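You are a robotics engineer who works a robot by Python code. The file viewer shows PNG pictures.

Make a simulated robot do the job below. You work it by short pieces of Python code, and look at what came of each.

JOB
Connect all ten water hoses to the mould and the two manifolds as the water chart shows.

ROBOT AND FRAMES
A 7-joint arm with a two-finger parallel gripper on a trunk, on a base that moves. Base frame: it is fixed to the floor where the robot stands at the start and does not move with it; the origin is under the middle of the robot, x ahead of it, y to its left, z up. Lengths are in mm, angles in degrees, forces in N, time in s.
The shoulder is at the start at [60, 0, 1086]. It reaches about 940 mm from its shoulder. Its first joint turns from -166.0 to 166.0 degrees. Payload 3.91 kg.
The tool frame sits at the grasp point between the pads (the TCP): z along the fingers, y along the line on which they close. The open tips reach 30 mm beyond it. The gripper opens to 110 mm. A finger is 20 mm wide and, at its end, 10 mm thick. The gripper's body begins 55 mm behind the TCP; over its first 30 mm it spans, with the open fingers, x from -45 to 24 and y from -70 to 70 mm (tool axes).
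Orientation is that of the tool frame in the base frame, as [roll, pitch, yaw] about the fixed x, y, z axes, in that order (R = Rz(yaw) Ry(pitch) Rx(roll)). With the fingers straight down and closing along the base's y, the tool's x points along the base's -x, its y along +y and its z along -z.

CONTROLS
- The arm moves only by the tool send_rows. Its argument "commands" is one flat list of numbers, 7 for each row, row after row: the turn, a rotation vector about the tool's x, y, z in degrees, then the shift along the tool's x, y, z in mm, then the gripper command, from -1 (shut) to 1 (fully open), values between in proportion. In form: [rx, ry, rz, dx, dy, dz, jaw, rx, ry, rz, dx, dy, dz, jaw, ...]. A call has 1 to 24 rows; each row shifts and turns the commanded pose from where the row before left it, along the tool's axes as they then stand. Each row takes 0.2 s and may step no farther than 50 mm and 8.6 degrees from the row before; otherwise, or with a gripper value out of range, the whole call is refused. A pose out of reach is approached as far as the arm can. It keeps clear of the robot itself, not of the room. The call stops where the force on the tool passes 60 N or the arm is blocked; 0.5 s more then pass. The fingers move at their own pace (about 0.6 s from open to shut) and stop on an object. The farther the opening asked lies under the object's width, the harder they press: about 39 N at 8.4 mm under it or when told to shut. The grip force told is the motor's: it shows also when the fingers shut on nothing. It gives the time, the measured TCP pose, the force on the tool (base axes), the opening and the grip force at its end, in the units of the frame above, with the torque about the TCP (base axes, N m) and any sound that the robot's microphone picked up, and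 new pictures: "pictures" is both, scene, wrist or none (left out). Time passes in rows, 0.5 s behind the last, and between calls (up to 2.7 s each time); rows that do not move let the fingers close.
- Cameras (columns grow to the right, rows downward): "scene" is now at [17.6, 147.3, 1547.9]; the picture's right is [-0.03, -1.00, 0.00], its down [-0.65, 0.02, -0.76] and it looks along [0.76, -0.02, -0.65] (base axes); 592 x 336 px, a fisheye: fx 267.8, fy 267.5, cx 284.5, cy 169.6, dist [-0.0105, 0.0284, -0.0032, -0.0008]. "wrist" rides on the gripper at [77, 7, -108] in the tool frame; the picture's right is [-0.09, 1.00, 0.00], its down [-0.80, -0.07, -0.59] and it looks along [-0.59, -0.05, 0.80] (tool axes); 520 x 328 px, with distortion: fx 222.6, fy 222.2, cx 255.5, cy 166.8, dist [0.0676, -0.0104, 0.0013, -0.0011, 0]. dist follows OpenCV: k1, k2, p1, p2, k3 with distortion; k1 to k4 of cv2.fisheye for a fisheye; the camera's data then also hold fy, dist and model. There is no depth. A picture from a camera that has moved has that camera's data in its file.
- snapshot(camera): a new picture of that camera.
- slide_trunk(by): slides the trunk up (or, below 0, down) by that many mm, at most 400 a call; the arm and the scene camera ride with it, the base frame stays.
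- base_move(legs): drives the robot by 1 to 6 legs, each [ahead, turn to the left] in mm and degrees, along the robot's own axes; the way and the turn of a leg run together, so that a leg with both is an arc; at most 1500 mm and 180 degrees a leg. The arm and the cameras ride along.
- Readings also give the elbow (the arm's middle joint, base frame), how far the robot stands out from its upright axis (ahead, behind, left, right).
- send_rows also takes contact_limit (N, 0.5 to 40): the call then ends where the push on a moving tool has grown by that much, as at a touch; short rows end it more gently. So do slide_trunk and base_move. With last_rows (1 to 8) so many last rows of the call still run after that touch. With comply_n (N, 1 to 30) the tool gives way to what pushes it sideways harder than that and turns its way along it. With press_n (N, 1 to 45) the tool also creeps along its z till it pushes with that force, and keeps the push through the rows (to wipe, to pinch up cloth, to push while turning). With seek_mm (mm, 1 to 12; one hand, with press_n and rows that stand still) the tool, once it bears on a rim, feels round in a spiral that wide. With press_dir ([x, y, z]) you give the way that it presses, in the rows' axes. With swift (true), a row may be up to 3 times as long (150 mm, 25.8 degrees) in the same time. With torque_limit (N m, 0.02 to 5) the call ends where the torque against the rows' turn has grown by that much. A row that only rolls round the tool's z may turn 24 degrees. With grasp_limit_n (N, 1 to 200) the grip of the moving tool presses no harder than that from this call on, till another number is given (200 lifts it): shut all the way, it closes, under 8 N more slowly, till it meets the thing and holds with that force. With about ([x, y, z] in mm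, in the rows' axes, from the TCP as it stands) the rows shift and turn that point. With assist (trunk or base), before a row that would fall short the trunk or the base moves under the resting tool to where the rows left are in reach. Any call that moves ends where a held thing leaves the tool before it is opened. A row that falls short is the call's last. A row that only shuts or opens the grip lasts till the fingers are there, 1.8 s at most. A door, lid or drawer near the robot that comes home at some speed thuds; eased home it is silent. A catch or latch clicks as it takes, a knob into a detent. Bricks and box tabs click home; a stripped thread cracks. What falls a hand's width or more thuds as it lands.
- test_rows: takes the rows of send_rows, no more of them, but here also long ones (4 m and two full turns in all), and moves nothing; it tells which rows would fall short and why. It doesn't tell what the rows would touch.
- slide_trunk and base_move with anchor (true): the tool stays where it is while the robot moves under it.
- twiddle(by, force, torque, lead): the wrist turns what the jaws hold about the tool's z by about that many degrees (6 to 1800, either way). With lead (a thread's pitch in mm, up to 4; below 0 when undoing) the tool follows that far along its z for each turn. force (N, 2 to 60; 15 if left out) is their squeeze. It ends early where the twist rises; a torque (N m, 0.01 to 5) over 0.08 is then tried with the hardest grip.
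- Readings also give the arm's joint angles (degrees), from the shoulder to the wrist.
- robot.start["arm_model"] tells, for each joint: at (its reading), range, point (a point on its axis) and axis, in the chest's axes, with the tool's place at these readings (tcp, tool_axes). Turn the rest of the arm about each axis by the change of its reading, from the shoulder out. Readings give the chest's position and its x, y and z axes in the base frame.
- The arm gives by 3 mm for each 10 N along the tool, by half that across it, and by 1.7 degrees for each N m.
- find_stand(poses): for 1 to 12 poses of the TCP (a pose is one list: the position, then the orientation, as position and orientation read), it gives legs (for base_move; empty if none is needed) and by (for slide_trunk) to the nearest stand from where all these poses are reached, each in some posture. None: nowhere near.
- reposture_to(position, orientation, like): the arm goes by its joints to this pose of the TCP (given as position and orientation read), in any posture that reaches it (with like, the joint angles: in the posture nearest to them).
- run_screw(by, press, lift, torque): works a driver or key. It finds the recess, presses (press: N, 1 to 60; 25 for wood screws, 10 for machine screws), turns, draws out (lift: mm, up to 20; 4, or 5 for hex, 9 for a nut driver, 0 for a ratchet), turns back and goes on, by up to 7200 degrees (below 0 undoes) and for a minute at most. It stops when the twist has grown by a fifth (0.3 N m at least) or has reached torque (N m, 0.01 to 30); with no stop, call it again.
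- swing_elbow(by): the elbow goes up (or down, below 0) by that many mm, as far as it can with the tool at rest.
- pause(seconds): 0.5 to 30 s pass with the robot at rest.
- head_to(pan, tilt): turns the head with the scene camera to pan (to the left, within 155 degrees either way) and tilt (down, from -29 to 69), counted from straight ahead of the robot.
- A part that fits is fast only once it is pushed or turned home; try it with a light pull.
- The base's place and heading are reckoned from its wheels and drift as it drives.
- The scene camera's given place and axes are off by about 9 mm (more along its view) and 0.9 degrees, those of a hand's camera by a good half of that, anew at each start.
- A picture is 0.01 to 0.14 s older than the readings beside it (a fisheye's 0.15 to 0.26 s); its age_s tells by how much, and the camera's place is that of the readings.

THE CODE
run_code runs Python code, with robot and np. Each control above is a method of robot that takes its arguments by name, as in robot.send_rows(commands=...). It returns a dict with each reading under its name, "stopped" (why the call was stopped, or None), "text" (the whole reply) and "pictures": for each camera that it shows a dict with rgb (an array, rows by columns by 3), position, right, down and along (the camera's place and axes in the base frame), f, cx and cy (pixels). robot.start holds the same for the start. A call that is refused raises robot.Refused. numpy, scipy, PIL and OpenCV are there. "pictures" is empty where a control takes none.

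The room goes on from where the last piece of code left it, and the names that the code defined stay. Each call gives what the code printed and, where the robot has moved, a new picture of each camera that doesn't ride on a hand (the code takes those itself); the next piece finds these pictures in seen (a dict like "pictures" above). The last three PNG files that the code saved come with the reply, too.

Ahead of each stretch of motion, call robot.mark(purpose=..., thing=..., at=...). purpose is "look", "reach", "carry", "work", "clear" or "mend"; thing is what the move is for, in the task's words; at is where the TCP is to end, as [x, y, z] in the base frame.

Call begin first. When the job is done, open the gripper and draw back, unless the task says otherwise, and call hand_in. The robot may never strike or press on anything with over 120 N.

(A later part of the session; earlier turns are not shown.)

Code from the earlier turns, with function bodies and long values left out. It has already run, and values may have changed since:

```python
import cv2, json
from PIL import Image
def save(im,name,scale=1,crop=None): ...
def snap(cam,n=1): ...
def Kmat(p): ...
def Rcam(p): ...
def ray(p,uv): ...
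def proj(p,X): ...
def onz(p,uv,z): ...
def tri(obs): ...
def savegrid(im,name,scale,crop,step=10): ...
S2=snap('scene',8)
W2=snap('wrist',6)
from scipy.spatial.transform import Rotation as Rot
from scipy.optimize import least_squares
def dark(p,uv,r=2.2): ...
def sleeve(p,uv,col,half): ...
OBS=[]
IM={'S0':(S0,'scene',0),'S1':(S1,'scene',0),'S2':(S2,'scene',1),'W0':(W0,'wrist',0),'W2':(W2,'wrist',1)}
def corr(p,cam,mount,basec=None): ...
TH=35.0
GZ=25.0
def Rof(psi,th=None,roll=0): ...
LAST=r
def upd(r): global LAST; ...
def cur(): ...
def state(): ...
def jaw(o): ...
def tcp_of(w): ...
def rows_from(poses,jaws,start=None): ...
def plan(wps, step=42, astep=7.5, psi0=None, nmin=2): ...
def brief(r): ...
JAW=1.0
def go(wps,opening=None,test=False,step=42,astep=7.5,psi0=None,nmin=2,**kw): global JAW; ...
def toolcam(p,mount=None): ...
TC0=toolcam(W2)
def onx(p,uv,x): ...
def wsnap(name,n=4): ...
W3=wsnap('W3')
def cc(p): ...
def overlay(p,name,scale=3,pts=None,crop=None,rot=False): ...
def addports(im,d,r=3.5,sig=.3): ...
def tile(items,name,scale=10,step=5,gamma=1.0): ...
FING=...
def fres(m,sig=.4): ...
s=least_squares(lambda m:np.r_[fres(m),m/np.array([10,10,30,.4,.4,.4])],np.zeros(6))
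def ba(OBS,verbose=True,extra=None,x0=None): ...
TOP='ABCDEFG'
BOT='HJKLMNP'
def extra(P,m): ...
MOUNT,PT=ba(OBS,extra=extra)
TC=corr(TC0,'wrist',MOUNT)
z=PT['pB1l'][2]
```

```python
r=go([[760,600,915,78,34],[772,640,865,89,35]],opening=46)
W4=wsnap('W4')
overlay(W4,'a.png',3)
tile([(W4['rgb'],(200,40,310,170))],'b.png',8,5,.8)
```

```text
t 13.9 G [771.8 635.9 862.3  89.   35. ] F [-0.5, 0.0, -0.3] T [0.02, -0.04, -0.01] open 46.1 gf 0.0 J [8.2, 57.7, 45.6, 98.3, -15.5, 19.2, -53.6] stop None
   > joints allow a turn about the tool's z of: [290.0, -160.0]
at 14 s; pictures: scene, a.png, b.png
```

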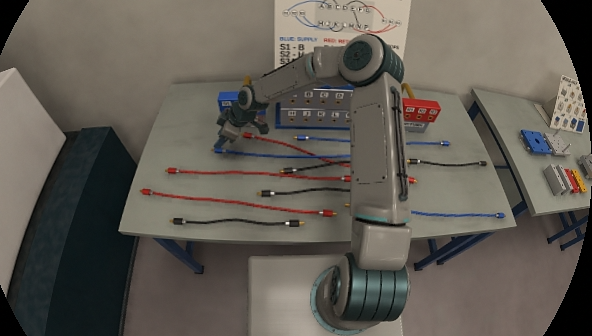

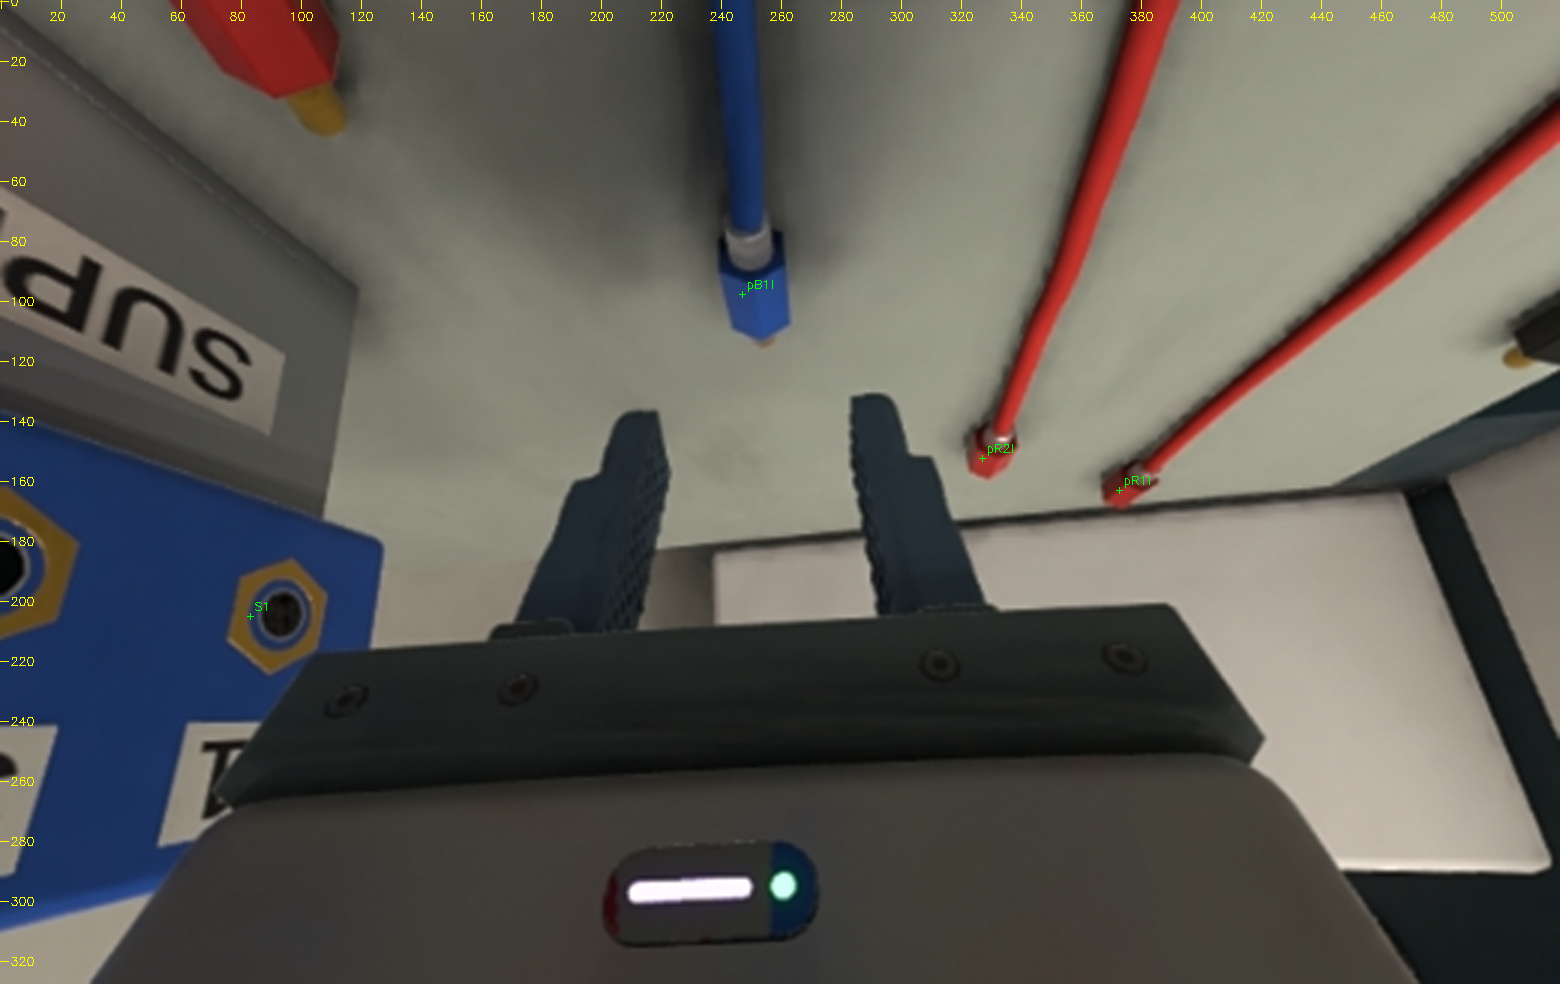

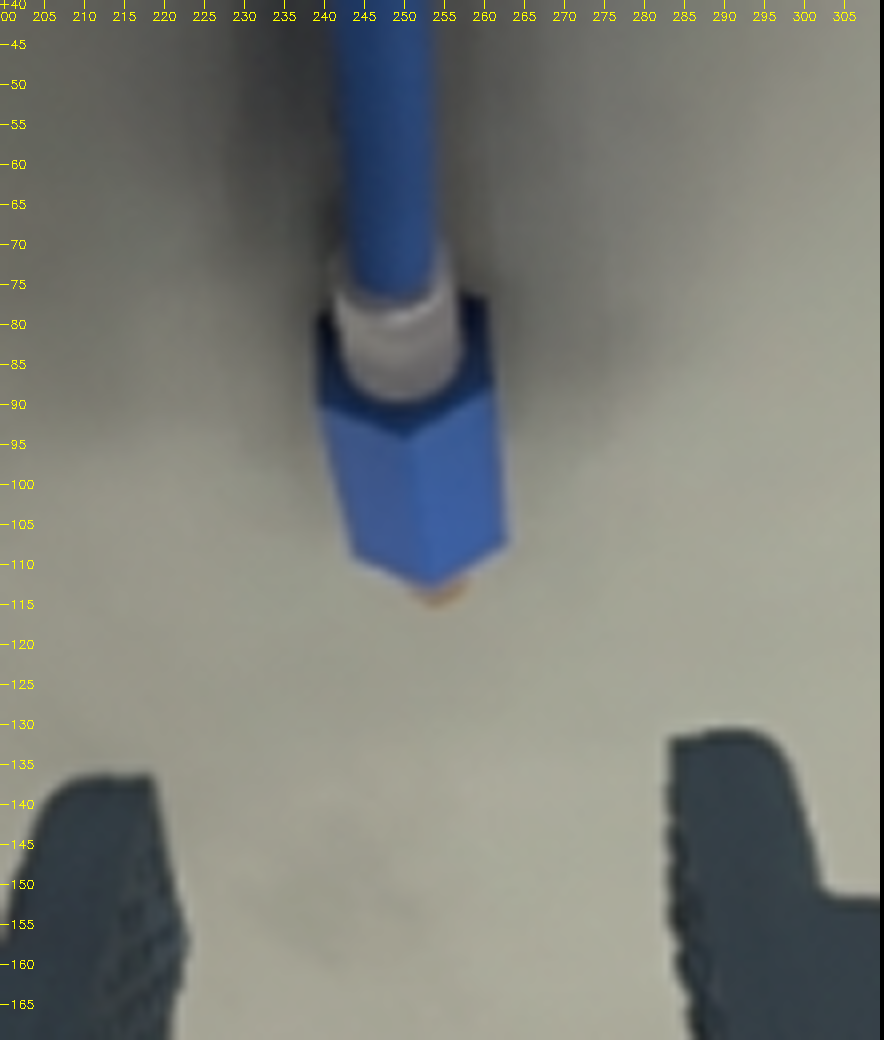

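```python
s=robot.snapshot(camera='wrist'); print([k for k in s], s['text'][:300])
P_,R_=cur(); print(R_.T@(W4['position']-P_), TC0['position'])
def hexv(c,psi,pitch,roll,af,L):
    R=Rot.from_euler('ZYX',[psi,-pitch,roll],degrees=True).as_matrix(); r=af/np.sqrt(3)
    V={}
    for e,x in (('r',-L/2),('f',L/2)):
        for i in range(6):
            a=np.radians(60*i); V[e+str(i)]=np.array(c)+R@np.array([x,r*np.sin(a),r*np.cos(a)])
    return V
hv={'r0':(250.2,93.8),'r5':(239.2,90),'r1':(261.2,87.8),'r4':(238.8,78.7),'r2':(260.3,76.5),'f0':(253.4,112.7),'f5':(243.7,109),'f1':(263.1,107.2)}
OBS.append(('W4','S1',dark(W4,(94,204.3),9),.6))
q=cc(W4)
for z in (806,808,810,812):
    f=lambda x:(proj(q,[hexv([x[0],x[1],z],x[2],x[3],x[4],x[5],x[6])[k] for k in hv])-np.array(list(hv.values()))).ravel()
    s=least_squares(f,[772,650,89,0,0,19,30]); print(z,s.x,np.abs(s.fun).max().round(2))
```

```text
['stopped', 'text', 'taken', 'pictures'] taken
[  75.     8.4 -109.2] [  76.6    6.8 -109. ]
806 [768.9 651.6  89.8  -0.6  -0.1  17.8  28.2] 0.37
808 [768.7 648.9  89.8  -0.6  -0.1  17.5  27.7] 0.37
810 [768.5 646.2  89.8  -0.6  -0.1  17.2  27.2] 0.37
812 [768.3 643.4  89.8  -0.6  -0.1  16.9  26.8] 0.37
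at 14 s; pictures: none, as the robot has not moved
```

```python
for n in ('W3','W4'):
    p=IM[n][0]; P_,R_=p['tcp']; print(n,R_.T@(p['position']-P_),np.degrees(Rot.from_matrix(Rcam(TC0).T@R_.T@Rcam(p)).as_rotvec()).round(2).tolist())
TC0['position']=np.array([76.7,7.3,-108.4])
def tool_from_cam(p):
    R=Rcam(p)@Rcam(TC0).T; return p['position']-R@TC0['position'],R
def reading(r=None):
    r=LAST if r is None else r
    return np.array(r['position'],float),Rot.from_euler('xyz',r['orientation'],degrees=True).as_matrix()
def blend(a,b,w): return a[0]+(b[0]-a[0])*w, a[1]@Rot.from_rotvec(w*Rot.from_matrix(a[1].T@b[1]).as_rotvec()).as_matrix()
CMD=blend(reading(),tool_from_cam(W4),.6)
def cur(): return CMD
def setcam(p,T):
    q=dict(p); R=T[1]@Rcam(TC0); q.update(position=T[0]+T[1]@TC0['position'],right=R[:,0],down=R[:,1],along=R[:,2]); return q
def G_of(T):
    p,R=T; y=R[:,1]; psi=np.degrees(np.arctan2(-y[0],y[1])); f=np.array([np.cos(np.radians(psi)),np.sin(np.radians(psi)),0])
    return np.r_[p+GZ*R[:,2],psi,np.degrees(np.arctan2(R[:,2]@f,-R[2,2]))]
def state(): return G_of(CMD)
def brief(r):
    print('t',r['t'],'G',G_of(reading(r)),'F',r['contact_force'],'T',r['ft_torque'],'open',r['opening'],'gf',r['gripper_force'],'J',r['joint angles'],'stop',r['stopped'])
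    known=('t:','position:','orientation:','contact_force:','ft_torque:','opening:','gripper_force:','joint angles:','elbow:','trunk travel','robot x','stands out','chest','head pan','joints allow')
    for l in r['text'].split('\n'):
        if l.strip() and not l.startswith(known): print('   >',l)
def send(poses,jaws,**kw):
    global CMD,JAW
    rows=rows_from(poses,jaws); nch=int(np.ceil(len(rows)/24)); JAW=jaws[-1]
    for ch in np.array_split(np.arange(len(rows)),nch):
        r=upd(robot.send_rows(commands=[float(x) for i in ch for x in rows[i]],**kw))
        if r['stopped']: break
    T=reading(r); e=np.linalg.norm(T[0]-poses[-1][0])
    if r['stopped'] or e>5 or 'press_n' in kw or 'comply_n' in kw: CMD=T
    else: CMD=blend(poses[-1],T,.25)
    brief(r)
    if e>3.5: print('   off by',T[0]-poses[-1][0])
    return r
def go(wps,opening=None,test=False,step=42,astep=7.5,psi0=None,nmin=2,**kw):
    poses=plan(wps,step,astep,psi0,nmin); j=JAW if opening is None else jaw(opening)
    if test:
        k=int(np.ceil(len(poses)/24)); rr=rows_from(poses[::-1][::k][::-1],[j]*99)
        print(len(poses),robot.test_rows(commands=[float(x) for r_ in rr for x in r_])['text']); return
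    return send(poses,[j]*len(poses),**kw)
def wsnap(name=None,n=3,free=True):
    global CMD
    p=snap('wrist',n); T=tool_from_cam(p)
    if free: CMD=blend(CMD,T,.25); p=setcam(p,CMD); p['tcp']=CMD
    else: p['tcp']=T
    if name: IM[name]=(p,'wrist',1)
    return p
W4=setcam(W4,CMD); W4['tcp']=CMD; IM['W4']=(W4,'wrist',1)
MOUNT,PT=ba(OBS,extra=extra); TC=corr(TC0,'wrist',MOUNT); print(TC['position'])
for k in ['A','G','H','P','S1','S3','R1','R3','pB1l']: print(k,PT[k])
q=cc(W4)
f=lambda x:(proj(q,[hexv(x[:3],x[3],x[4],0,18,x[5])[k] for k in hv])-np.array(list(hv.values()))).ravel()
s=least_squares(f,[772,650,807,89,0,30]); print(s.x,np.abs(s.fun).max().round(2)); print(state())
```

```text
W3 [  76.     6.7 -109.7] [-0.06, 0.11, -0.1]
W4 [  75.     8.4 -109.2] [-0.05, 0.17, -0.02]
rms 0.46 scene [5.2, 0.64, -0.14, -1.2, 1.07, 0.47] wrist [1.98, -4.44, -10.8, -0.25, 0.14, -0.37] base [6.8 0.5 0.7] fing [-0.1 -0.7  0.6  0.1 -0.2 -0.5 -0.6  1.   0.5 -0.6  0.6  1.1 -0.9 -0.2]
S2 [0.02, -0.04, -0.03, 0.03, 0.0, -0.02]
W2 [0.18, 0.34, -0.12, -0.11, 0.03, -0.06]
S0 [-0.0, 0.04, 0.03, -0.03, 0.01, 0.02]
W0 [0.0, -0.02, 0.06, 0.01, 0.0, -0.02]
W3 [0.39, -0.6, -0.3, 0.13, 0.03, 0.05]
W4 [-0.45, 0.07, -0.33, -0.01, -0.05, 0.0]
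[  86.5   10.2 -114.5]
A [894.9 406.5 940.4]
G [919.1 106.6 940.4]
H [894.9 406.5 853.2]
P [919.1 106.6 853.1]
S1 [876.2 626.4 898.8]
S3 [885.2 526.3 898.8]
R1 [928.  -13.2 898.8]
R3 [ 935.7 -112.9  898.8]
pB1l [770.2 651.3 810.4]
[770.1 652.  804.7  89.9  -0.8  28.5] 0.38
[770.8 636.6 863.4  89.1  35. ]
at 14 s; pictures: none, as the robot has not moved
```

```python
r=go([[770,647,822,89.8,35]],opening=40,step=25)
W5=wsnap('W5')
tile([(W5['rgb'],(200,70,310,190))],'b.png',8,5,.8)
```

```text
t 15.0 G [772.5 647.4 824.6  89.7  34.9] F [0.7, -0.4, -0.3] T [-0.01, 0.0, 0.0] open 39.9 gf 0.0 J [5.5, 62.4, 43.4, 95.8, -16.9, 16.8, -54.4] stop None
   off by [2.5 0.4 2.6]
at 15 s; pictures: scene, b.png
```

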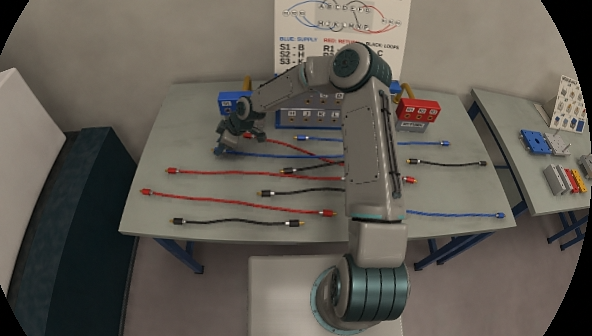

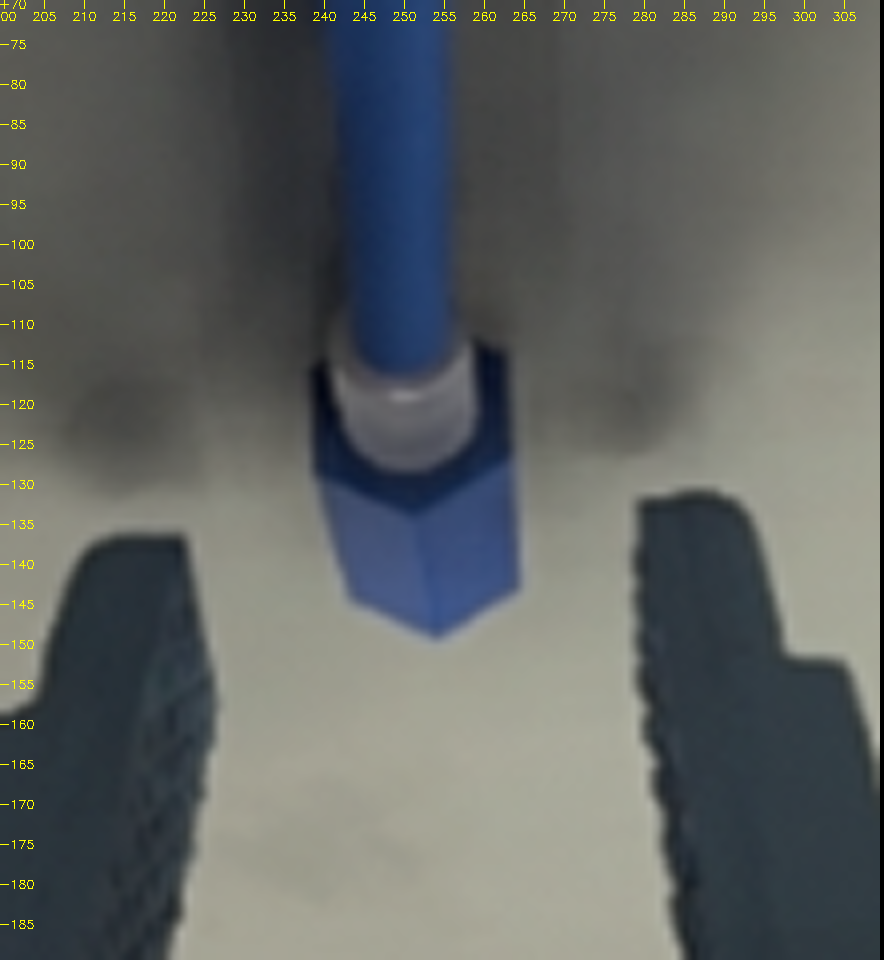

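```python
hv5={'r0':(251.3,133.5),'r5':(238.8,128.7),'r1':(263.6,126.5),'r4':(238.2,115.5),'r2':(262.9,113.2),'f0':(254,149.6),'f5':(243,144.3),'f1':(264.6,142.7)}
def fr(x,p,h): return (proj(cc(p),[hexv(x[:3],x[3],x[4],0,x[6],x[5])[k] for k in h])-np.array(list(h.values()))).ravel()
s=least_squares(lambda x:np.r_[fr(x,W4,hv),fr(x,W5,hv5)],[772,650,807,89,0,30,18]); print(s.x,s.fun)
for af in (17,18,19):
    s=least_squares(lambda x:fr(np.r_[x,af],W5,hv5),[772,650,807,89,0,30]); print(af,s.x,np.abs(s.fun).max())
print(state(),G_of(tool_from_cam(snap('wrist'))))
```

```text
[769.8 648.3 807.5  89.6  -0.1  27.5  17.6] [ 0.2  0.2 -0.1 -0.5 -0.  -0.3 -0.1  0.1  0.2  0.3  0.   0.2 -0.1 -0.1 -0.3  0.   0.1  0.4 -0.3 -0.4  0.1 -0.1 -0.1 -0.  -0.1  0.4  0.2 -0.3  0.2 -0.   0.2
  0.1]
17 [769.6 643.4 810.1  89.3  -0.   26.7] 0.5108521300095106
18 [770.1 652.  805.5  89.3  -0.   28.2] 0.5108531983794933
19 [770.7 660.7 800.9  89.3  -0.   29.8] 0.5108540692870065
[770.8 647.2 823.2  89.7  35. ] [771.5 647.6 824.9  89.7  35. ]
at 15 s; pictures: none, as the robot has not moved
```

```python
s0=state()
wps=[[770,648,z,89.6,35] for z in [818,814,812]+list(np.arange(811,801,-1.0))]
r=send([tcp_of(w) for w in wps],[JAW]*len(wps),contact_limit=3)
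W6=wsnap('W6',free=False); print(G_of(W6['tcp']))
tile([(W6['rgb'],(200,70,310,190))],'b.png',8,5,.8)
```

```text
t 17.3 G [770.  648.2 809.3  89.6  34.9] F [0.2, 0.2, 1.4] T [0.01, -0.05, -0.02] open 39.9 gf 1.0 J [4.9, 63.7, 42.6, 95.7, -17.3, 15.5, -54.6] stop stopped in row 9: the force on the tool changed by as much as was asked; the commanded pose now lies on the row's line, as far along as the tool got
   > stopped in row 9: the force on the tool changed by as much as was asked; the commanded pose now lies on the row's line, as far along as the tool got
   off by [0.  0.2 7.3]
[769.5 647.7 809.8  89.7  35.1]
at 17 s; pictures: scene, b.png
```

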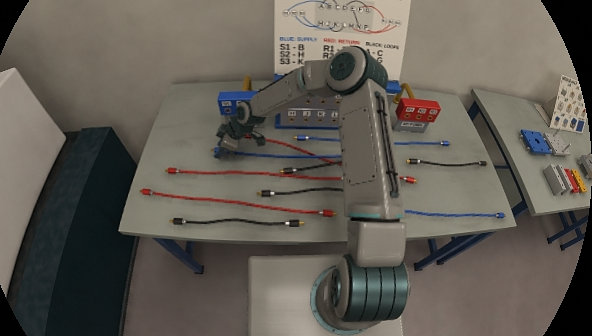

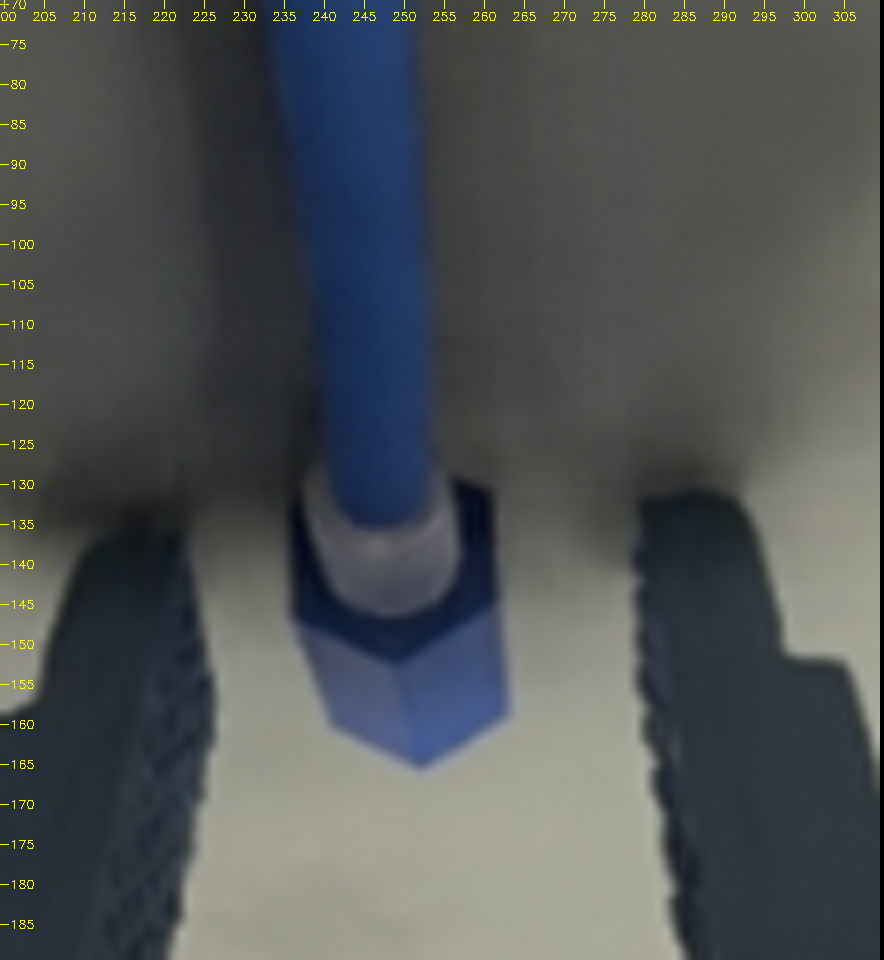

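```python
hv6={'r0':(249,152.2),'r5':(236,146.7),'r1':(261.7,144.7),'r4':(235.6,132.7),'r2':(261.2,130.6),'f0':(252,166),'f5':(240.8,160.2),'f1':(263.2,158.8)}
for af in (17,17.5,18):
    s=least_squares(lambda x:fr(np.r_[x,af],W6,hv6),[772,650,807,89,0,30]); print(af,s.x,np.abs(s.fun).max())
T=tcp_of([770.2,644.5,810.7,89.6,35])
r=send([T,T],[JAW,-1])
W7=wsnap('W7',free=False); print(G_of(W7['tcp']))
tile([(W7['rgb'],(200,70,310,190))],'b.png',8,5,.8)
```

```text
17 [770.1 642.1 810.7  89.2   0.3  26.5] 0.4044039248690865
17.5 [770.4 646.4 808.8  89.2   0.3  27.3] 0.40440174665167206
18 [770.8 650.7 806.9  89.2   0.3  28.1] 0.404401369030154
t 18.0 G [769.1 644.8 810.7  89.8  34.9] F [0.6, 0.7, -0.8] T [0.05, 0.01, -0.02] open 19.3 gf 39.0 J [5.4, 63.5, 42.7, 96.2, -17.4, 15.5, -54.7] stop None
[770.1 645.2 810.2  89.7  35.1]
at 18 s; pictures: scene, b.png
```

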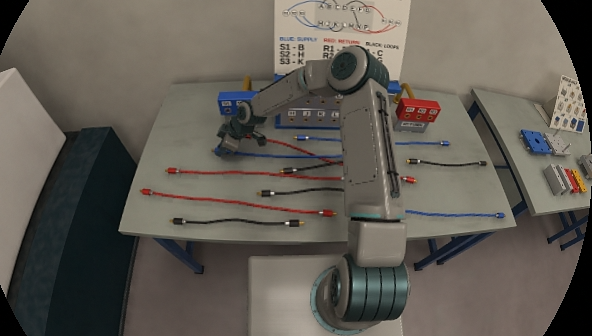

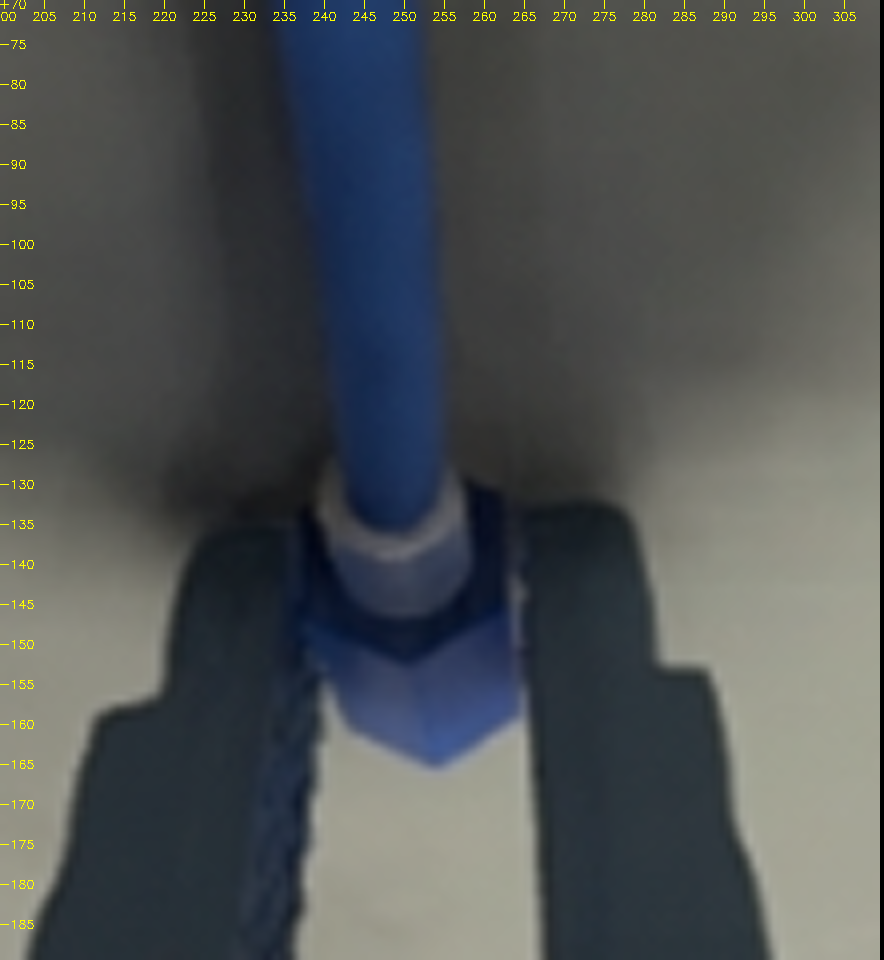

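```python
def ortho(p,name=None,z=806,xr=(470,980),yr=(-450,920),s=1.15,marks=None):
    q=cc(p); ys=np.arange(yr[1],yr[0],-1/s); xs=np.arange(xr[1],xr[0],-1/s)
    Y,X=np.meshgrid(ys,xs); uv=proj(q,np.c_[X.ravel(),Y.ravel(),np.full(X.size,z)]).astype(np.float32)
    im=cv2.remap(p['rgb'],uv[:,0].reshape(X.shape),uv[:,1].reshape(X.shape),cv2.INTER_CUBIC).copy()
    px=lambda x,y:(int((yr[1]-y)*s),int((xr[1]-x)*s))
    for y in range(-500,1000,100):
        u,_=px(0,y); cv2.putText(im,str(y),(u-12,14),0,.45,(255,255,0),1)
        for x in range(500,1000,100): cv2.drawMarker(im,px(x,y),(255,255,0),cv2.MARKER_CROSS,7,1)
    for x in range(500,1000,100): cv2.putText(im,str(x),(2,px(x,0)[1]+4),0,.45,(255,255,0),1)
    for k in list(BOT)+['S1','S2','S3','R1','R2','R3']:
        cv2.circle(im,px(*PT[k][:2]),3,(0,255,0),1); cv2.putText(im,k,(px(*PT[k][:2])[0]-6,px(*PT[k][:2])[1]-8),0,.45,(0,255,0),1)
    if name: Image.fromarray(im).save(name)
    return im
ortho(W2,'a.png'); ortho(S2,'b.png')
hv7={'r0':(250.4,152.2),'r5':(237.5,146.7),'r1':(263.1,144.7),'r4':(237,132.7),'r2':(262.6,130.6),'f0':(253.8,165.7),'f5':(242.7,160.2),'f1':(264.8,158.8)}
s=least_squares(lambda x:fr(np.r_[x,17.32],W7,hv7),[772,650,807,89,0,30]); print(s.x,np.abs(s.fun).max())
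```

```text
[769.9 643.6 809.4  89.9  -0.7  28.3] 0.3280418164993364
at 18 s; pictures: a.png, b.png
```

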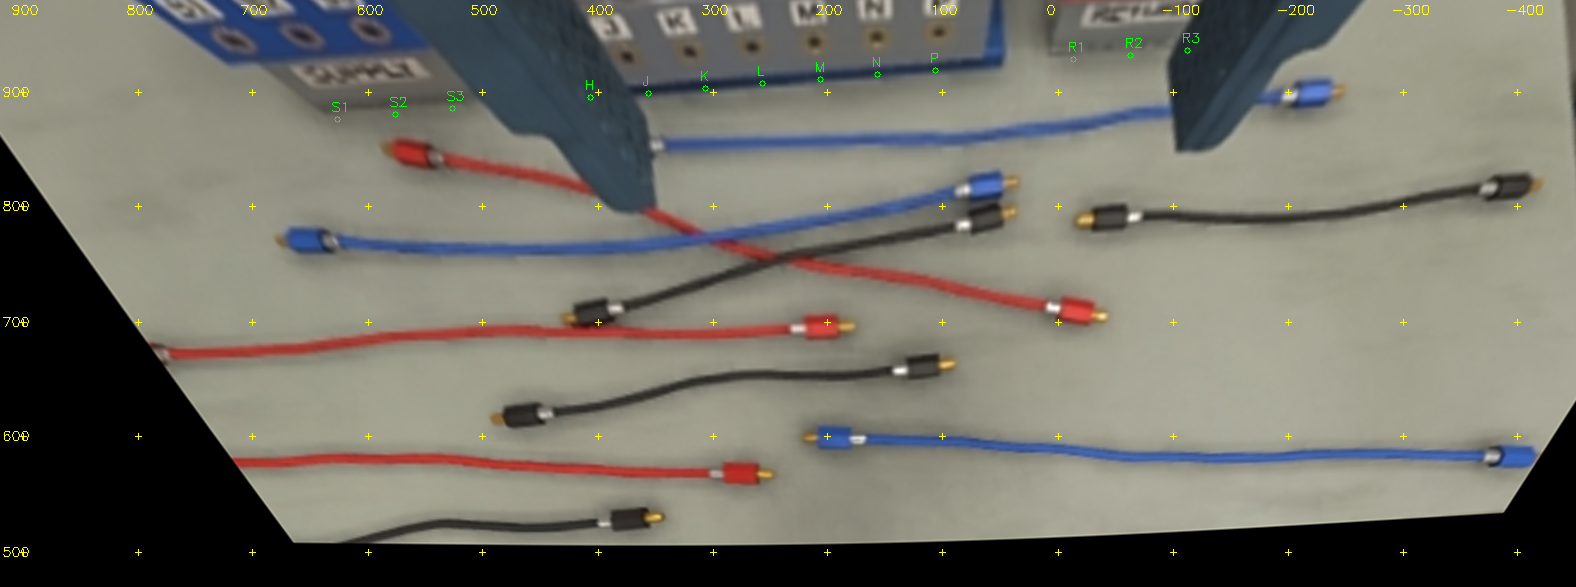

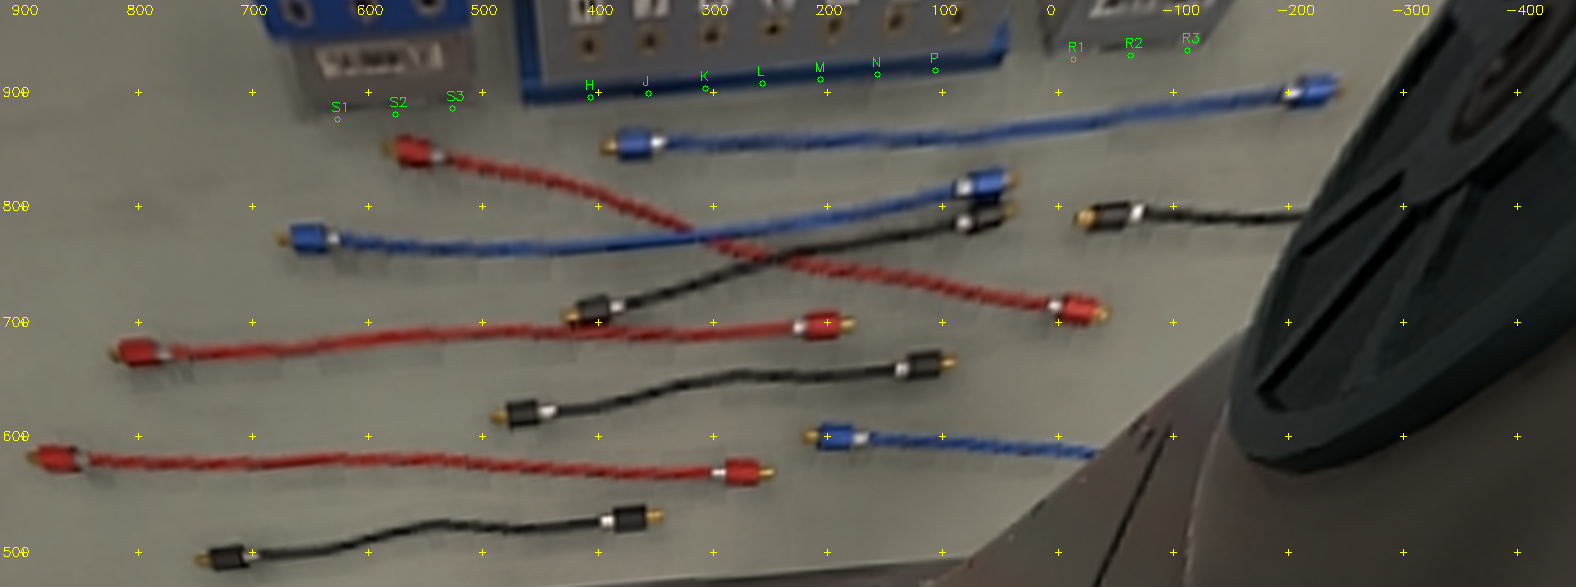

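```python
PSI=4.7
def fwd(psi=None):
    a=np.radians(PSI if psi is None else psi); return np.array([np.cos(a),np.sin(a),0])
def lft(psi=None):
    a=np.radians(PSI if psi is None else psi); return np.array([-np.sin(a),np.cos(a),0])
UP=np.array([0,0,1.])
def atport(k,d,dz=0,dy=0,th=None): return list(PT[k]-d*fwd()+dz*UP+dy*lft())+[PSI,TH if th is None else th]
robot.mark(purpose='carry',thing='blue hose to S2',at=list(tcp_of(atport('S2',15))[0]))
r=go([[775,665,850,89,35],[790,695,890,80,35],[795,635,900,35,35],atport('S2',58,-6)],step=35)
W8=wsnap('W8'); S8=snap('scene',3)
overlay(W8,'a.png',3); ortho(S8,'b.png')
```

```text
t 21.5 G [822.8 572.7 893.7   4.9  34.9] F [1.6, -0.1, 0.2] T [-0.01, -0.04, 0.03] open 19.3 gf 39.2 J [-59.5, 46.3, -35.4, 105.7, 27.7, 6.3, 14.2] stop None
at 22 s; pictures: scene, a.png, b.png
```

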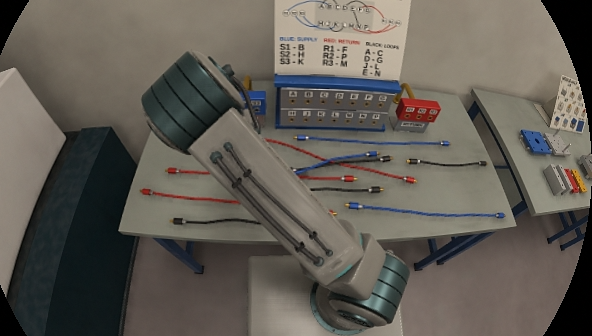

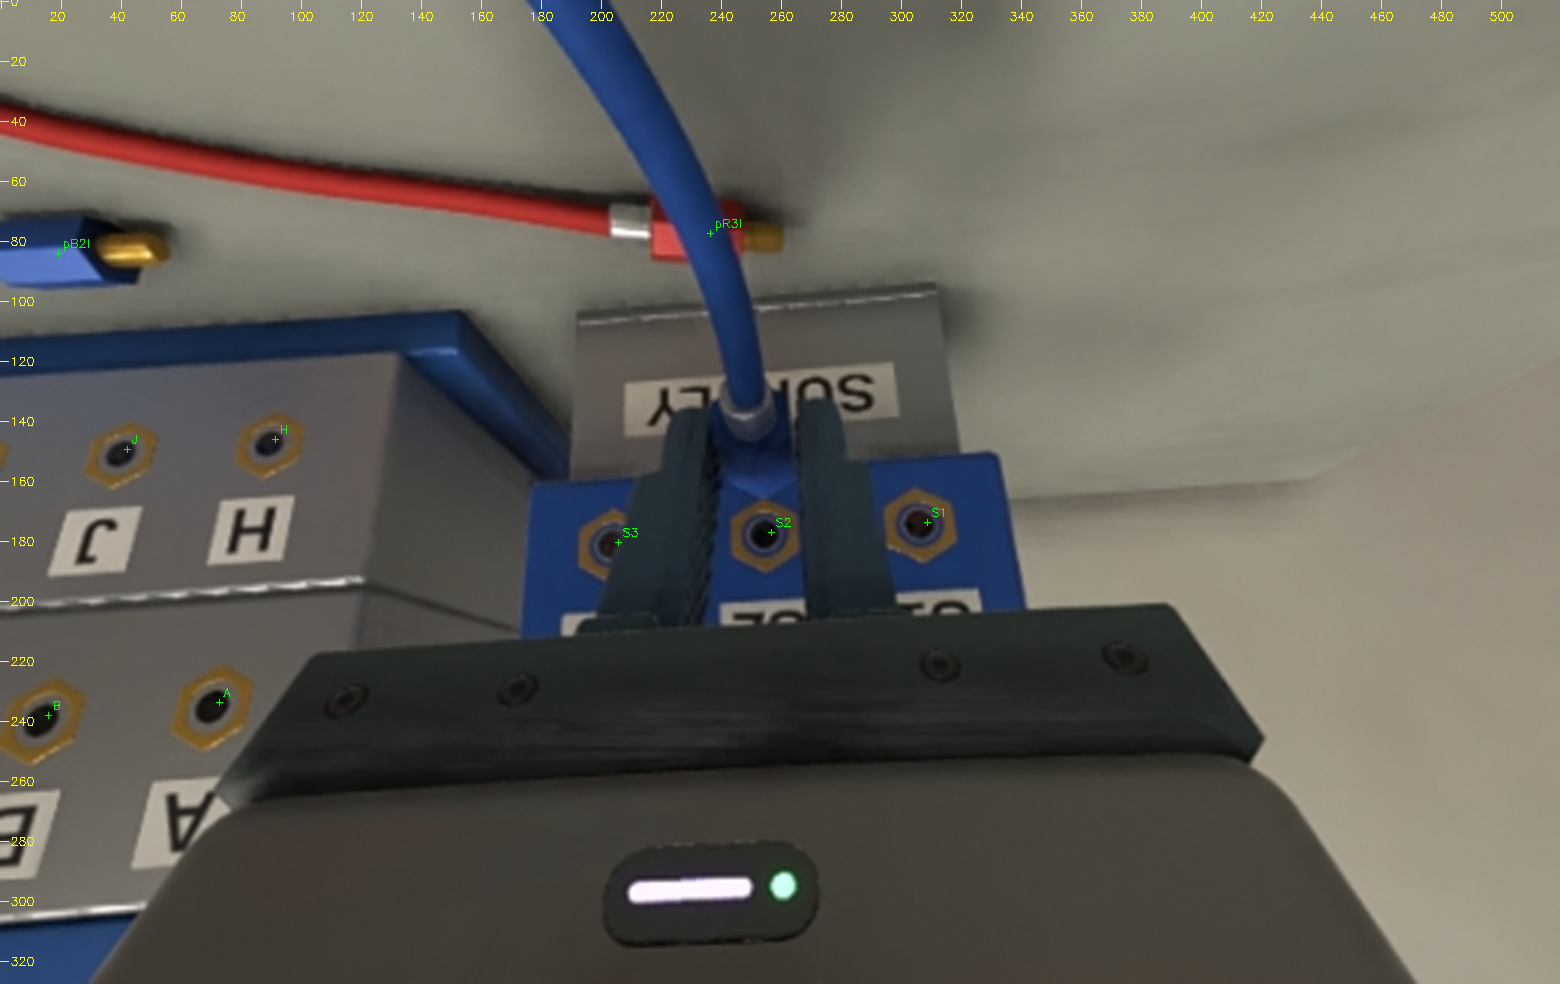

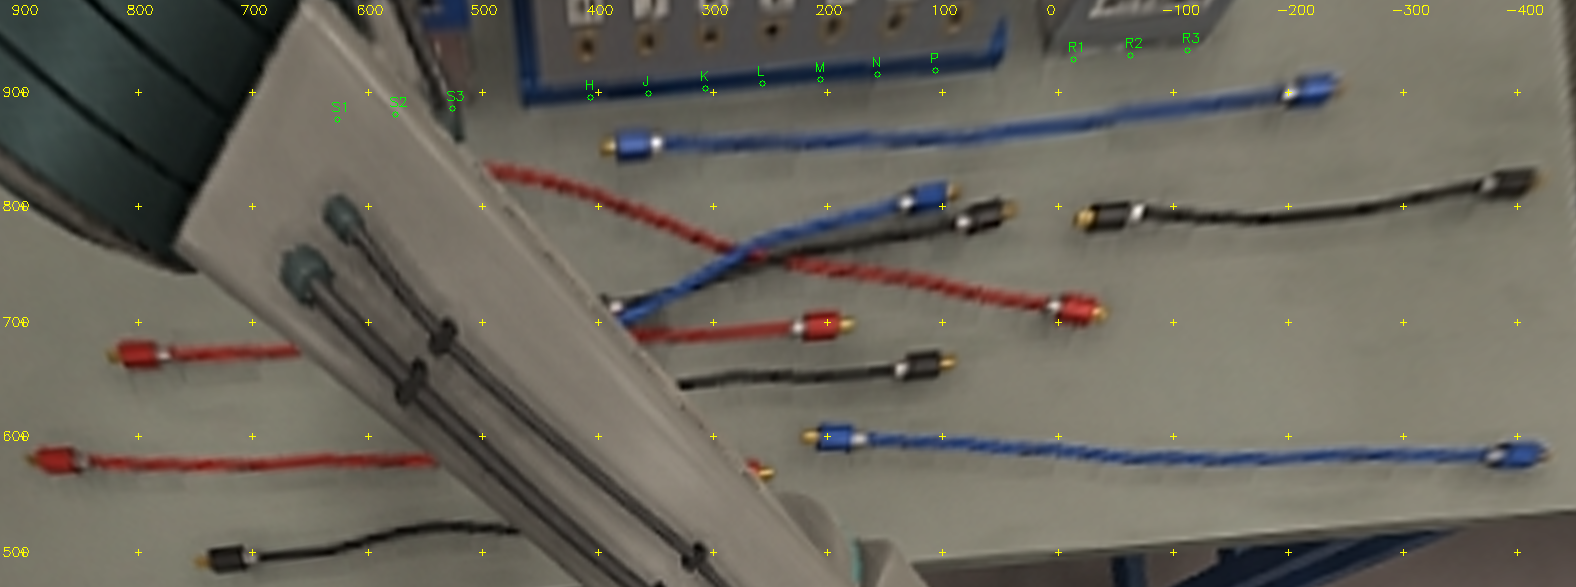

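```python
ALLP=list(TOP)+list(BOT)+['S1','S2','S3','R1','R2','R3']
def findports(p,names=None,search=7,verbose=True):
    q=cc(p); im=p['rgb'].astype(np.float32); out={}
    s=5.0; g=np.arange(-22,22.01,1/s); A,B=np.meshgrid(g,g)
    for k in (names or ALLP):
        X=PT[k]; d=X-q['position']
        if d@q['along']<.45*np.linalg.norm(d) or d@fwd()<.35*np.linalg.norm(d): continue
        u,v=proj(q,X)
        if not(10<u<510 and 10<v<318): continue
        uv=proj(q,X+A.reshape(-1,1)*lft()+B.reshape(-1,1)*UP).astype(np.float32)
        t=cv2.remap(im,uv[:,0].reshape(A.shape),uv[:,1].reshape(A.shape),cv2.INTER_CUBIC,borderMode=cv2.BORDER_REPLICATE)
        brass=(t[...,0]-t[...,2])/(t.sum(2)+30); br=np.clip((brass-.05)/.1,0,1)
        gg=np.arange(-13,13.01,1/s); a,b=np.meshgrid(gg,gg); rr=np.hypot(a,b)
        ring=((rr>8.2)&(rr<10.5)).astype(np.float32); inner=(rr<6).astype(np.float32)
        sc=cv2.filter2D(br,-1,ring/ring.sum()-inner/inner.sum()); sc[np.hypot(A,B)>search]=-9
        i=np.unravel_index(sc.argmax(),sc.shape); cx,cy=A[i],B[i]
        if sc[i]<.8: continue
        gray=t.mean(2)
        for it in range(5):
            R=np.hypot(A-cx,B-cy); lo=np.median(gray[R<2.5]); hi=np.median(gray[(R>5.5)&(R<7.5)])
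            w=np.clip((hi-gray)/(hi-lo+1e-3)-.3,0,.4)*(R<6.2); 
            if w.sum()<1: break
            dx,dy=(w*A).sum()/w.sum(),(w*B).sum()/w.sum(); cx,cy=dx,dy
        bx,by=A[i],B[i]
        for it in range(6):
            R=np.hypot(A-bx,B-by); m=((br>.5)&(R<15))|(R<8.5); bx,by=A[m].mean(),B[m].mean()
        out[k]=(proj(q,X+bx*lft()+by*UP),np.array([bx,by]),np.array([cx,cy]),sc[i],m.sum()/s/s)
        if verbose: print(k,out[k][0],'hex off(l,u)',out[k][1],'hole',out[k][2],'sc %.2f area %.0f'%(sc[i],out[k][4]))
    return out
f8=findports(W8); print(); f3=findports(W3)
tile([(W8['rgb'],(200,105,330,200))],'b.png',10,5,.7)
```

```text
A [ 70.5 235.3] hex off(l,u) [-1.6  1.3] hole [-1.8  1.1] sc 0.93 area 457
B [ 12.6 240.2] hex off(l,u) [-2.2  1.7] hole [-1.7  1.3] sc 0.96 area 491
H [ 89.6 147.8] hex off(l,u) [-1.5  1.8] hole [-1.8  1.4] sc 1.00 area 439
J [ 40.  151.2] hex off(l,u) [-1.3  2. ] hole [-1.6  1.6] sc 1.00 area 426
S1 [306.  174.4] hex off(l,u) [-2.8  0.7] hole [-2.7  0.6] sc 0.83 area 370
S2 [254.4 177.7] hex off(l,u) [-2.2  0.6] hole [-2.2  0.6] sc 0.88 area 364

B [174.3 151.2] hex off(l,u) [-0.4  2.2] hole [-0.4  1.7] sc 0.94 area 473
C [136.1 146.3] hex off(l,u) [-0.1  2. ] hole [-0.1  1.7] sc 0.94 area 465
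D [ 92.8 140.7] hex off(l,u) [0.2 2. ] hole [0.  1.7] sc 0.97 area 466
E [ 43.  134.5] hex off(l,u) [0.4 2.1] hole [0.3 1.7] sc 0.99 area 461
J [180.5 106.2] hex off(l,u) [-0.3  3.1] hole [-0.3  2.2] sc 0.83 area 394
K [146.9  99.5] hex off(l,u) [0.1 2.9] hole [-0.1  2.1] sc 0.82 area 383
L [109.   91.8] hex off(l,u) [0.2 2.6] hole [0.2 2.3] sc 0.89 area 402
M [66.4 83.2] hex off(l,u) [0.6 2.6] hole [0.4 2.2] sc 0.97 area 434
N [18.  73.4] hex off(l,u) [0.9 2.5] hole [0.6 2.3] sc 0.96 area 434
at 22 s; pictures: b.png
```

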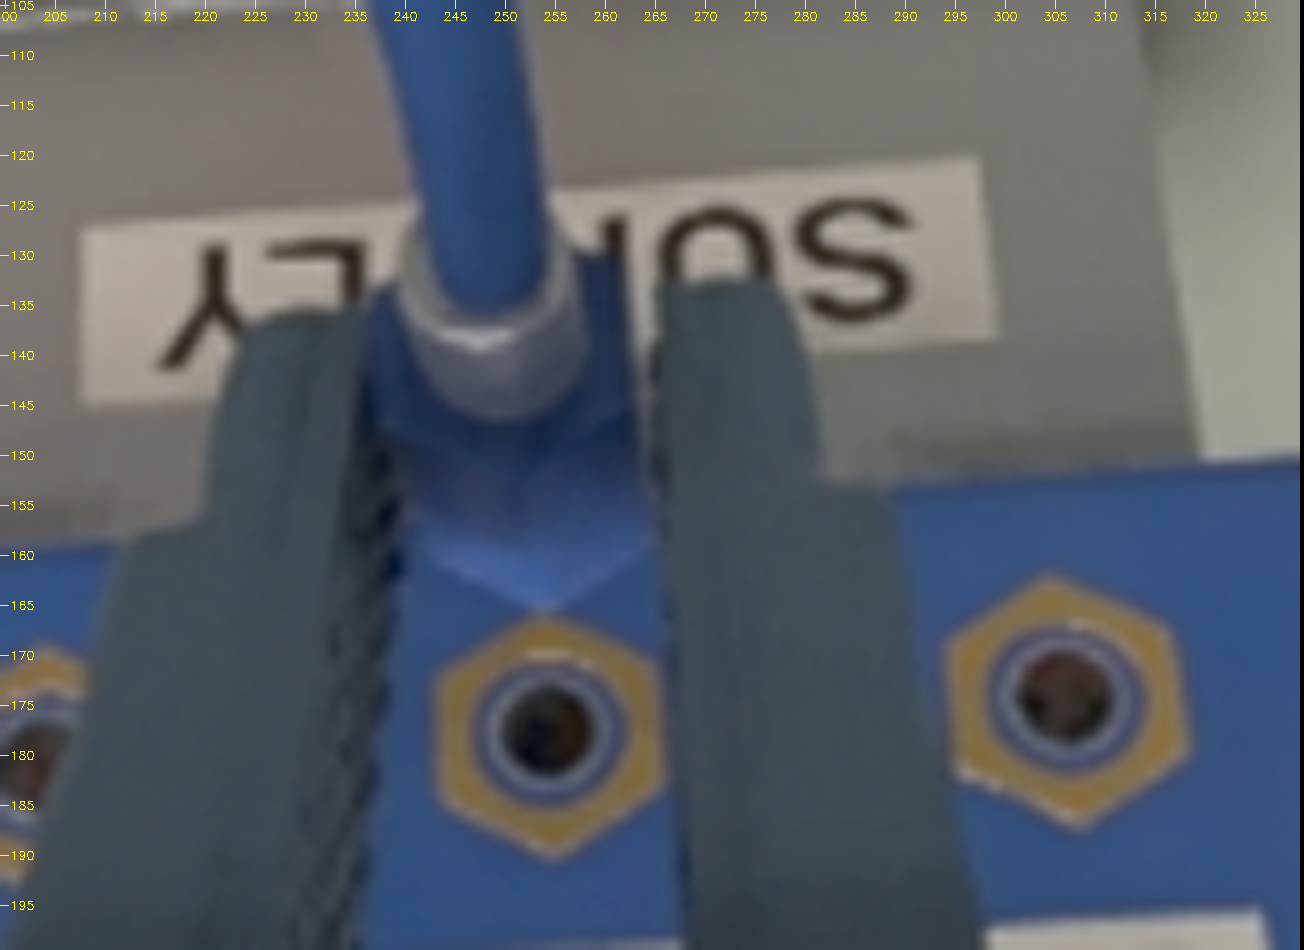

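```python
def addfound(im,f,sig=.25):
    for k,v in f.items():
        q=cc(IM[im][0]); c=(v[1]+v[2])/2; uv=proj(q,PT[k]+c[0]*lft()+c[1]*UP); OBS.append((im,k,tuple(uv),sig))
addfound('W8',f8)
import inspect
def ba(OBS,verbose=True,extra=None):
    names=sorted({o[1] for o in OBS}); cnt={n:len({o[0] for o in OBS if o[1]==n}) for n in names}
    names=[n for n in names if cnt[n]>=2]; idx={n:i for i,n in enumerate(names)}
    X0=np.array([PT[n] for n in names]); by={}
    for o in OBS:
        if o[1] in idx: by.setdefault(o[0],[]).append(o)
    ims=list(by); ni=len(ims); off=15+6*ni
    def res(x):
        mount={'scene':x[:6],'wrist':x[6:12]}; X=x[off:].reshape(-1,3); r=[]
        for i,(im,os) in enumerate(by.items()):
            p,cam,st=IM[im]; q=corr(p,cam,{cam:mount[cam]+x[15+6*i:21+6*i]},x[12:15] if st==0 else None)
            uv=proj(q,X[[idx[o[1]] for o in os]]).reshape(-1,2)
            r.append(((uv-np.array([o[2] for o in os]))/np.array([o[3] for o in os])[:,None]).ravel())
        r.append(x[:15]/np.array([7,7,14,.8,.8,.8,4,4,12,.4,.4,.4,10,10,1]))
        r.append(x[15:off]/np.tile([.8,.8,.8,.1,.1,.1],ni))
        r.append(fres(mount['wrist']))
        if extra: r.append(extra({n:X[i] for n,i in idx.items()},mount))
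        return np.concatenate(r)
    s=least_squares(res,np.r_[MOUNT['scene'],MOUNT['wrist'],np.zeros(3+6*ni),X0.ravel()],x_scale='jac',max_nfev=15)
    x=s.x
    if verbose:
        print('rms',np.sqrt(np.mean(s.fun**2)).round(2),'scene',x[:6].round(2).tolist(),'wrist',x[6:12].round(2).tolist(),'base',x[12:15],'fing',fres(x[6:12],1))
        for i,im in enumerate(ims): print(im,x[15+6*i:21+6*i].round(2).tolist())
    return {'scene':x[:6],'wrist':x[6:12]},{n:x[off:].reshape(-1,3)[i] for n,i in idx.items()}
_ex=extra
def extra2(P,m):
    z=np.array([v[2] for k,v in P.items() if k[0]=='p' and k not in('pK3l',)])
    return np.r_[_ex(P,m),(z.mean()-810)/.7]
MOUNT,PT=ba(OBS,extra=extra2); TC=corr(TC0,'wrist',MOUNT); print(TC['position'])
for k in ['A','G','H','P','S1','S2','S3','R1','R3']: print(k,PT[k])
for a,b in [('A','G'),('S1','S3'),('R1','R3')]:
    d=PT[a]-PT[b]; print(np.degrees(np.arctan2(-d[0],d[1])).round(2),np.linalg.norm(d))
f8=findports(W8)
def toolG():  # camera in the plug frame: origin G, x along the plug, z up
    R=Rof(0); q=dict(TC); q['position']=R@(TC['position']-np.array([0,0,GZ]))
    for k in('right','down','along'): q[k]=R@TC[k]
    return q
def fith(h,af=17.32,L=27.5,verbose=True):
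    q=toolG(); f=lambda x:np.r_[(proj(q,[hexv(x[:3],x[3],x[4],x[5],af,L)[k] for k in h])-np.array(list(h.values()))).ravel()/.3,x[0]/3,x[1]/1.,x[3]/3]
    s=least_squares(f,np.zeros(6)); x=s.x
    a=Rot.from_euler('ZY',[x[3],-x[4]],degrees=True).apply([1,0,0]); tip=x[:3]+a*28
    if verbose: print('in hand c',x[:3],'yaw,pitch,roll',x[3:],'tip',tip,'res',np.abs(s.fun[:-3]).max().round(1)*.3)
    return x,tip
fith(hv7)
q=cc(W8); 
for k,a,b in [('R3l',(216.5,76),(247,77.5))]:
    print(onz(q,[(203,73),(216.5,75),(247,78),(260.5,79)],810))
```

```text
rms 0.44 scene [4.75, 0.93, 1.13, -1.19, 1.17, 0.54] wrist [2.32, -4.22, -10.58, -0.17, 0.02, -0.3] base [6.6 1.5 0.7] fing [-0.1 -0.6  0.6  0.3 -0.1 -0.6 -0.4  1.   0.5 -0.6  0.6  1.1 -0.9 -0.3]
S2 [0.04, -0.07, -0.0, 0.02, -0.01, -0.02]
W2 [0.58, 0.55, -0.12, -0.09, 0.03, -0.09]
S0 [0.02, 0.08, 0.01, -0.04, 0.02, 0.03]
W0 [0.03, 0.05, 0.08, -0.02, 0.02, -0.03]
W3 [0.32, -0.91, -0.72, 0.09, -0.02, 0.01]
W4 [-1.31, -0.07, -0.91, -0.0, -0.08, 0.01]
W8 [0.54, -0.5, -0.45, 0.07, 0.04, 0.08]
[  86.1   10.5 -114.4]
A [894.1 405.3 940.6]
G [917.7 105.9 940.6]
H [894.2 405.3 853.6]
P [917.7 105.9 853.5]
S1 [875.8 624.3 898.8]
S2 [880.3 574.7 898.8]
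S3 [884.8 525.1 898.8]
R1 [926.9 -13.8 898.8]
R3 [ 934.4 -113.4  898.8]
4.5 300.35625439712396
5.17 99.66579959350648
4.32 99.86695077656287
A [ 70.4 235.3] hex off(l,u) [-0.1  0.9] hole [-0.3  0.7] sc 0.93 area 455
B [ 12.6 240.2] hex off(l,u) [-0.5  1.2] hole [-0.   0.8] sc 0.96 area 489
H [ 89.6 147.8] hex off(l,u) [-0.1  1.4] hole [-0.4  1. ] sc 1.00 area 438
J [ 40.  151.2] hex off(l,u) [0.1 1.6] hole [-0.1  1.2] sc 1.00 area 425
S1 [306.  174.4] hex off(l,u) [-1.   0.7] hole [-1.   0.6] sc 0.82 area 367
S2 [254.4 177.7] hex off(l,u) [-0.6  0.6] hole [-0.7  0.6] sc 0.88 area 361
in hand c [-1.6  0.2 -0.8] yaw,pitch,roll [ 0.2 -0.2  0.3] tip [26.4  0.3 -0.9] res 0.36
[[839.5 531.4 810. ]
 [842.4 543.1 810. ]
 [847.4 571.1 810. ]
 [849.3 584.  810. ]]
at 22 s; pictures: none, as the robot has not moved
```

```python
def depth(k,T=None):
    g=G_of(reading() if T is None else T)[:3]-PT[k]; return np.array([-g@fwd(),g@lft(),g[2]])
dy,dz=-0.95,1.5
robot.mark(purpose='work',thing='push blue plug into S2',at=list(tcp_of(atport('S2',12))[0]))
ds=[48,39,33,30,28,26,24,22,20,18,16,14,12,10]
wps=[atport('S2',d,dz if d<45 else -1.5,dy) for d in ds]
r=send([tcp_of(w) for w in wps],[-1]*len(wps),contact_limit=10)
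print(depth('S2'))
W9=wsnap('W9',free=False); print(depth('S2',W9['tcp']))
tile([(W9['rgb'],(190,105,330,200))],'b.png',8,5,.7)
```

```text
t 24.2 G [851.1 572.4 899.7   4.7  34.4] F [-3.6, 1.0, 0.0] T [0.02, 0.02, 0.05] open 19.3 gf 39.1 J [-56.9, 48.0, -35.8, 100.4, 26.8, 10.4, 13.8] stop stopped in row 8: the force on the tool changed by as much as was asked; the commanded pose now lies on the row's line, as far along as the tool got
   > stopped in row 8: the force on the tool changed by as much as was asked; the commanded pose now lies on the row's line, as far along as the tool got
   off by [-19.1  -0.4  -0.5]
[29.3  0.1  0.9]
[28.5 -0.8 -0.6]
at 24 s; pictures: scene, b.png
```

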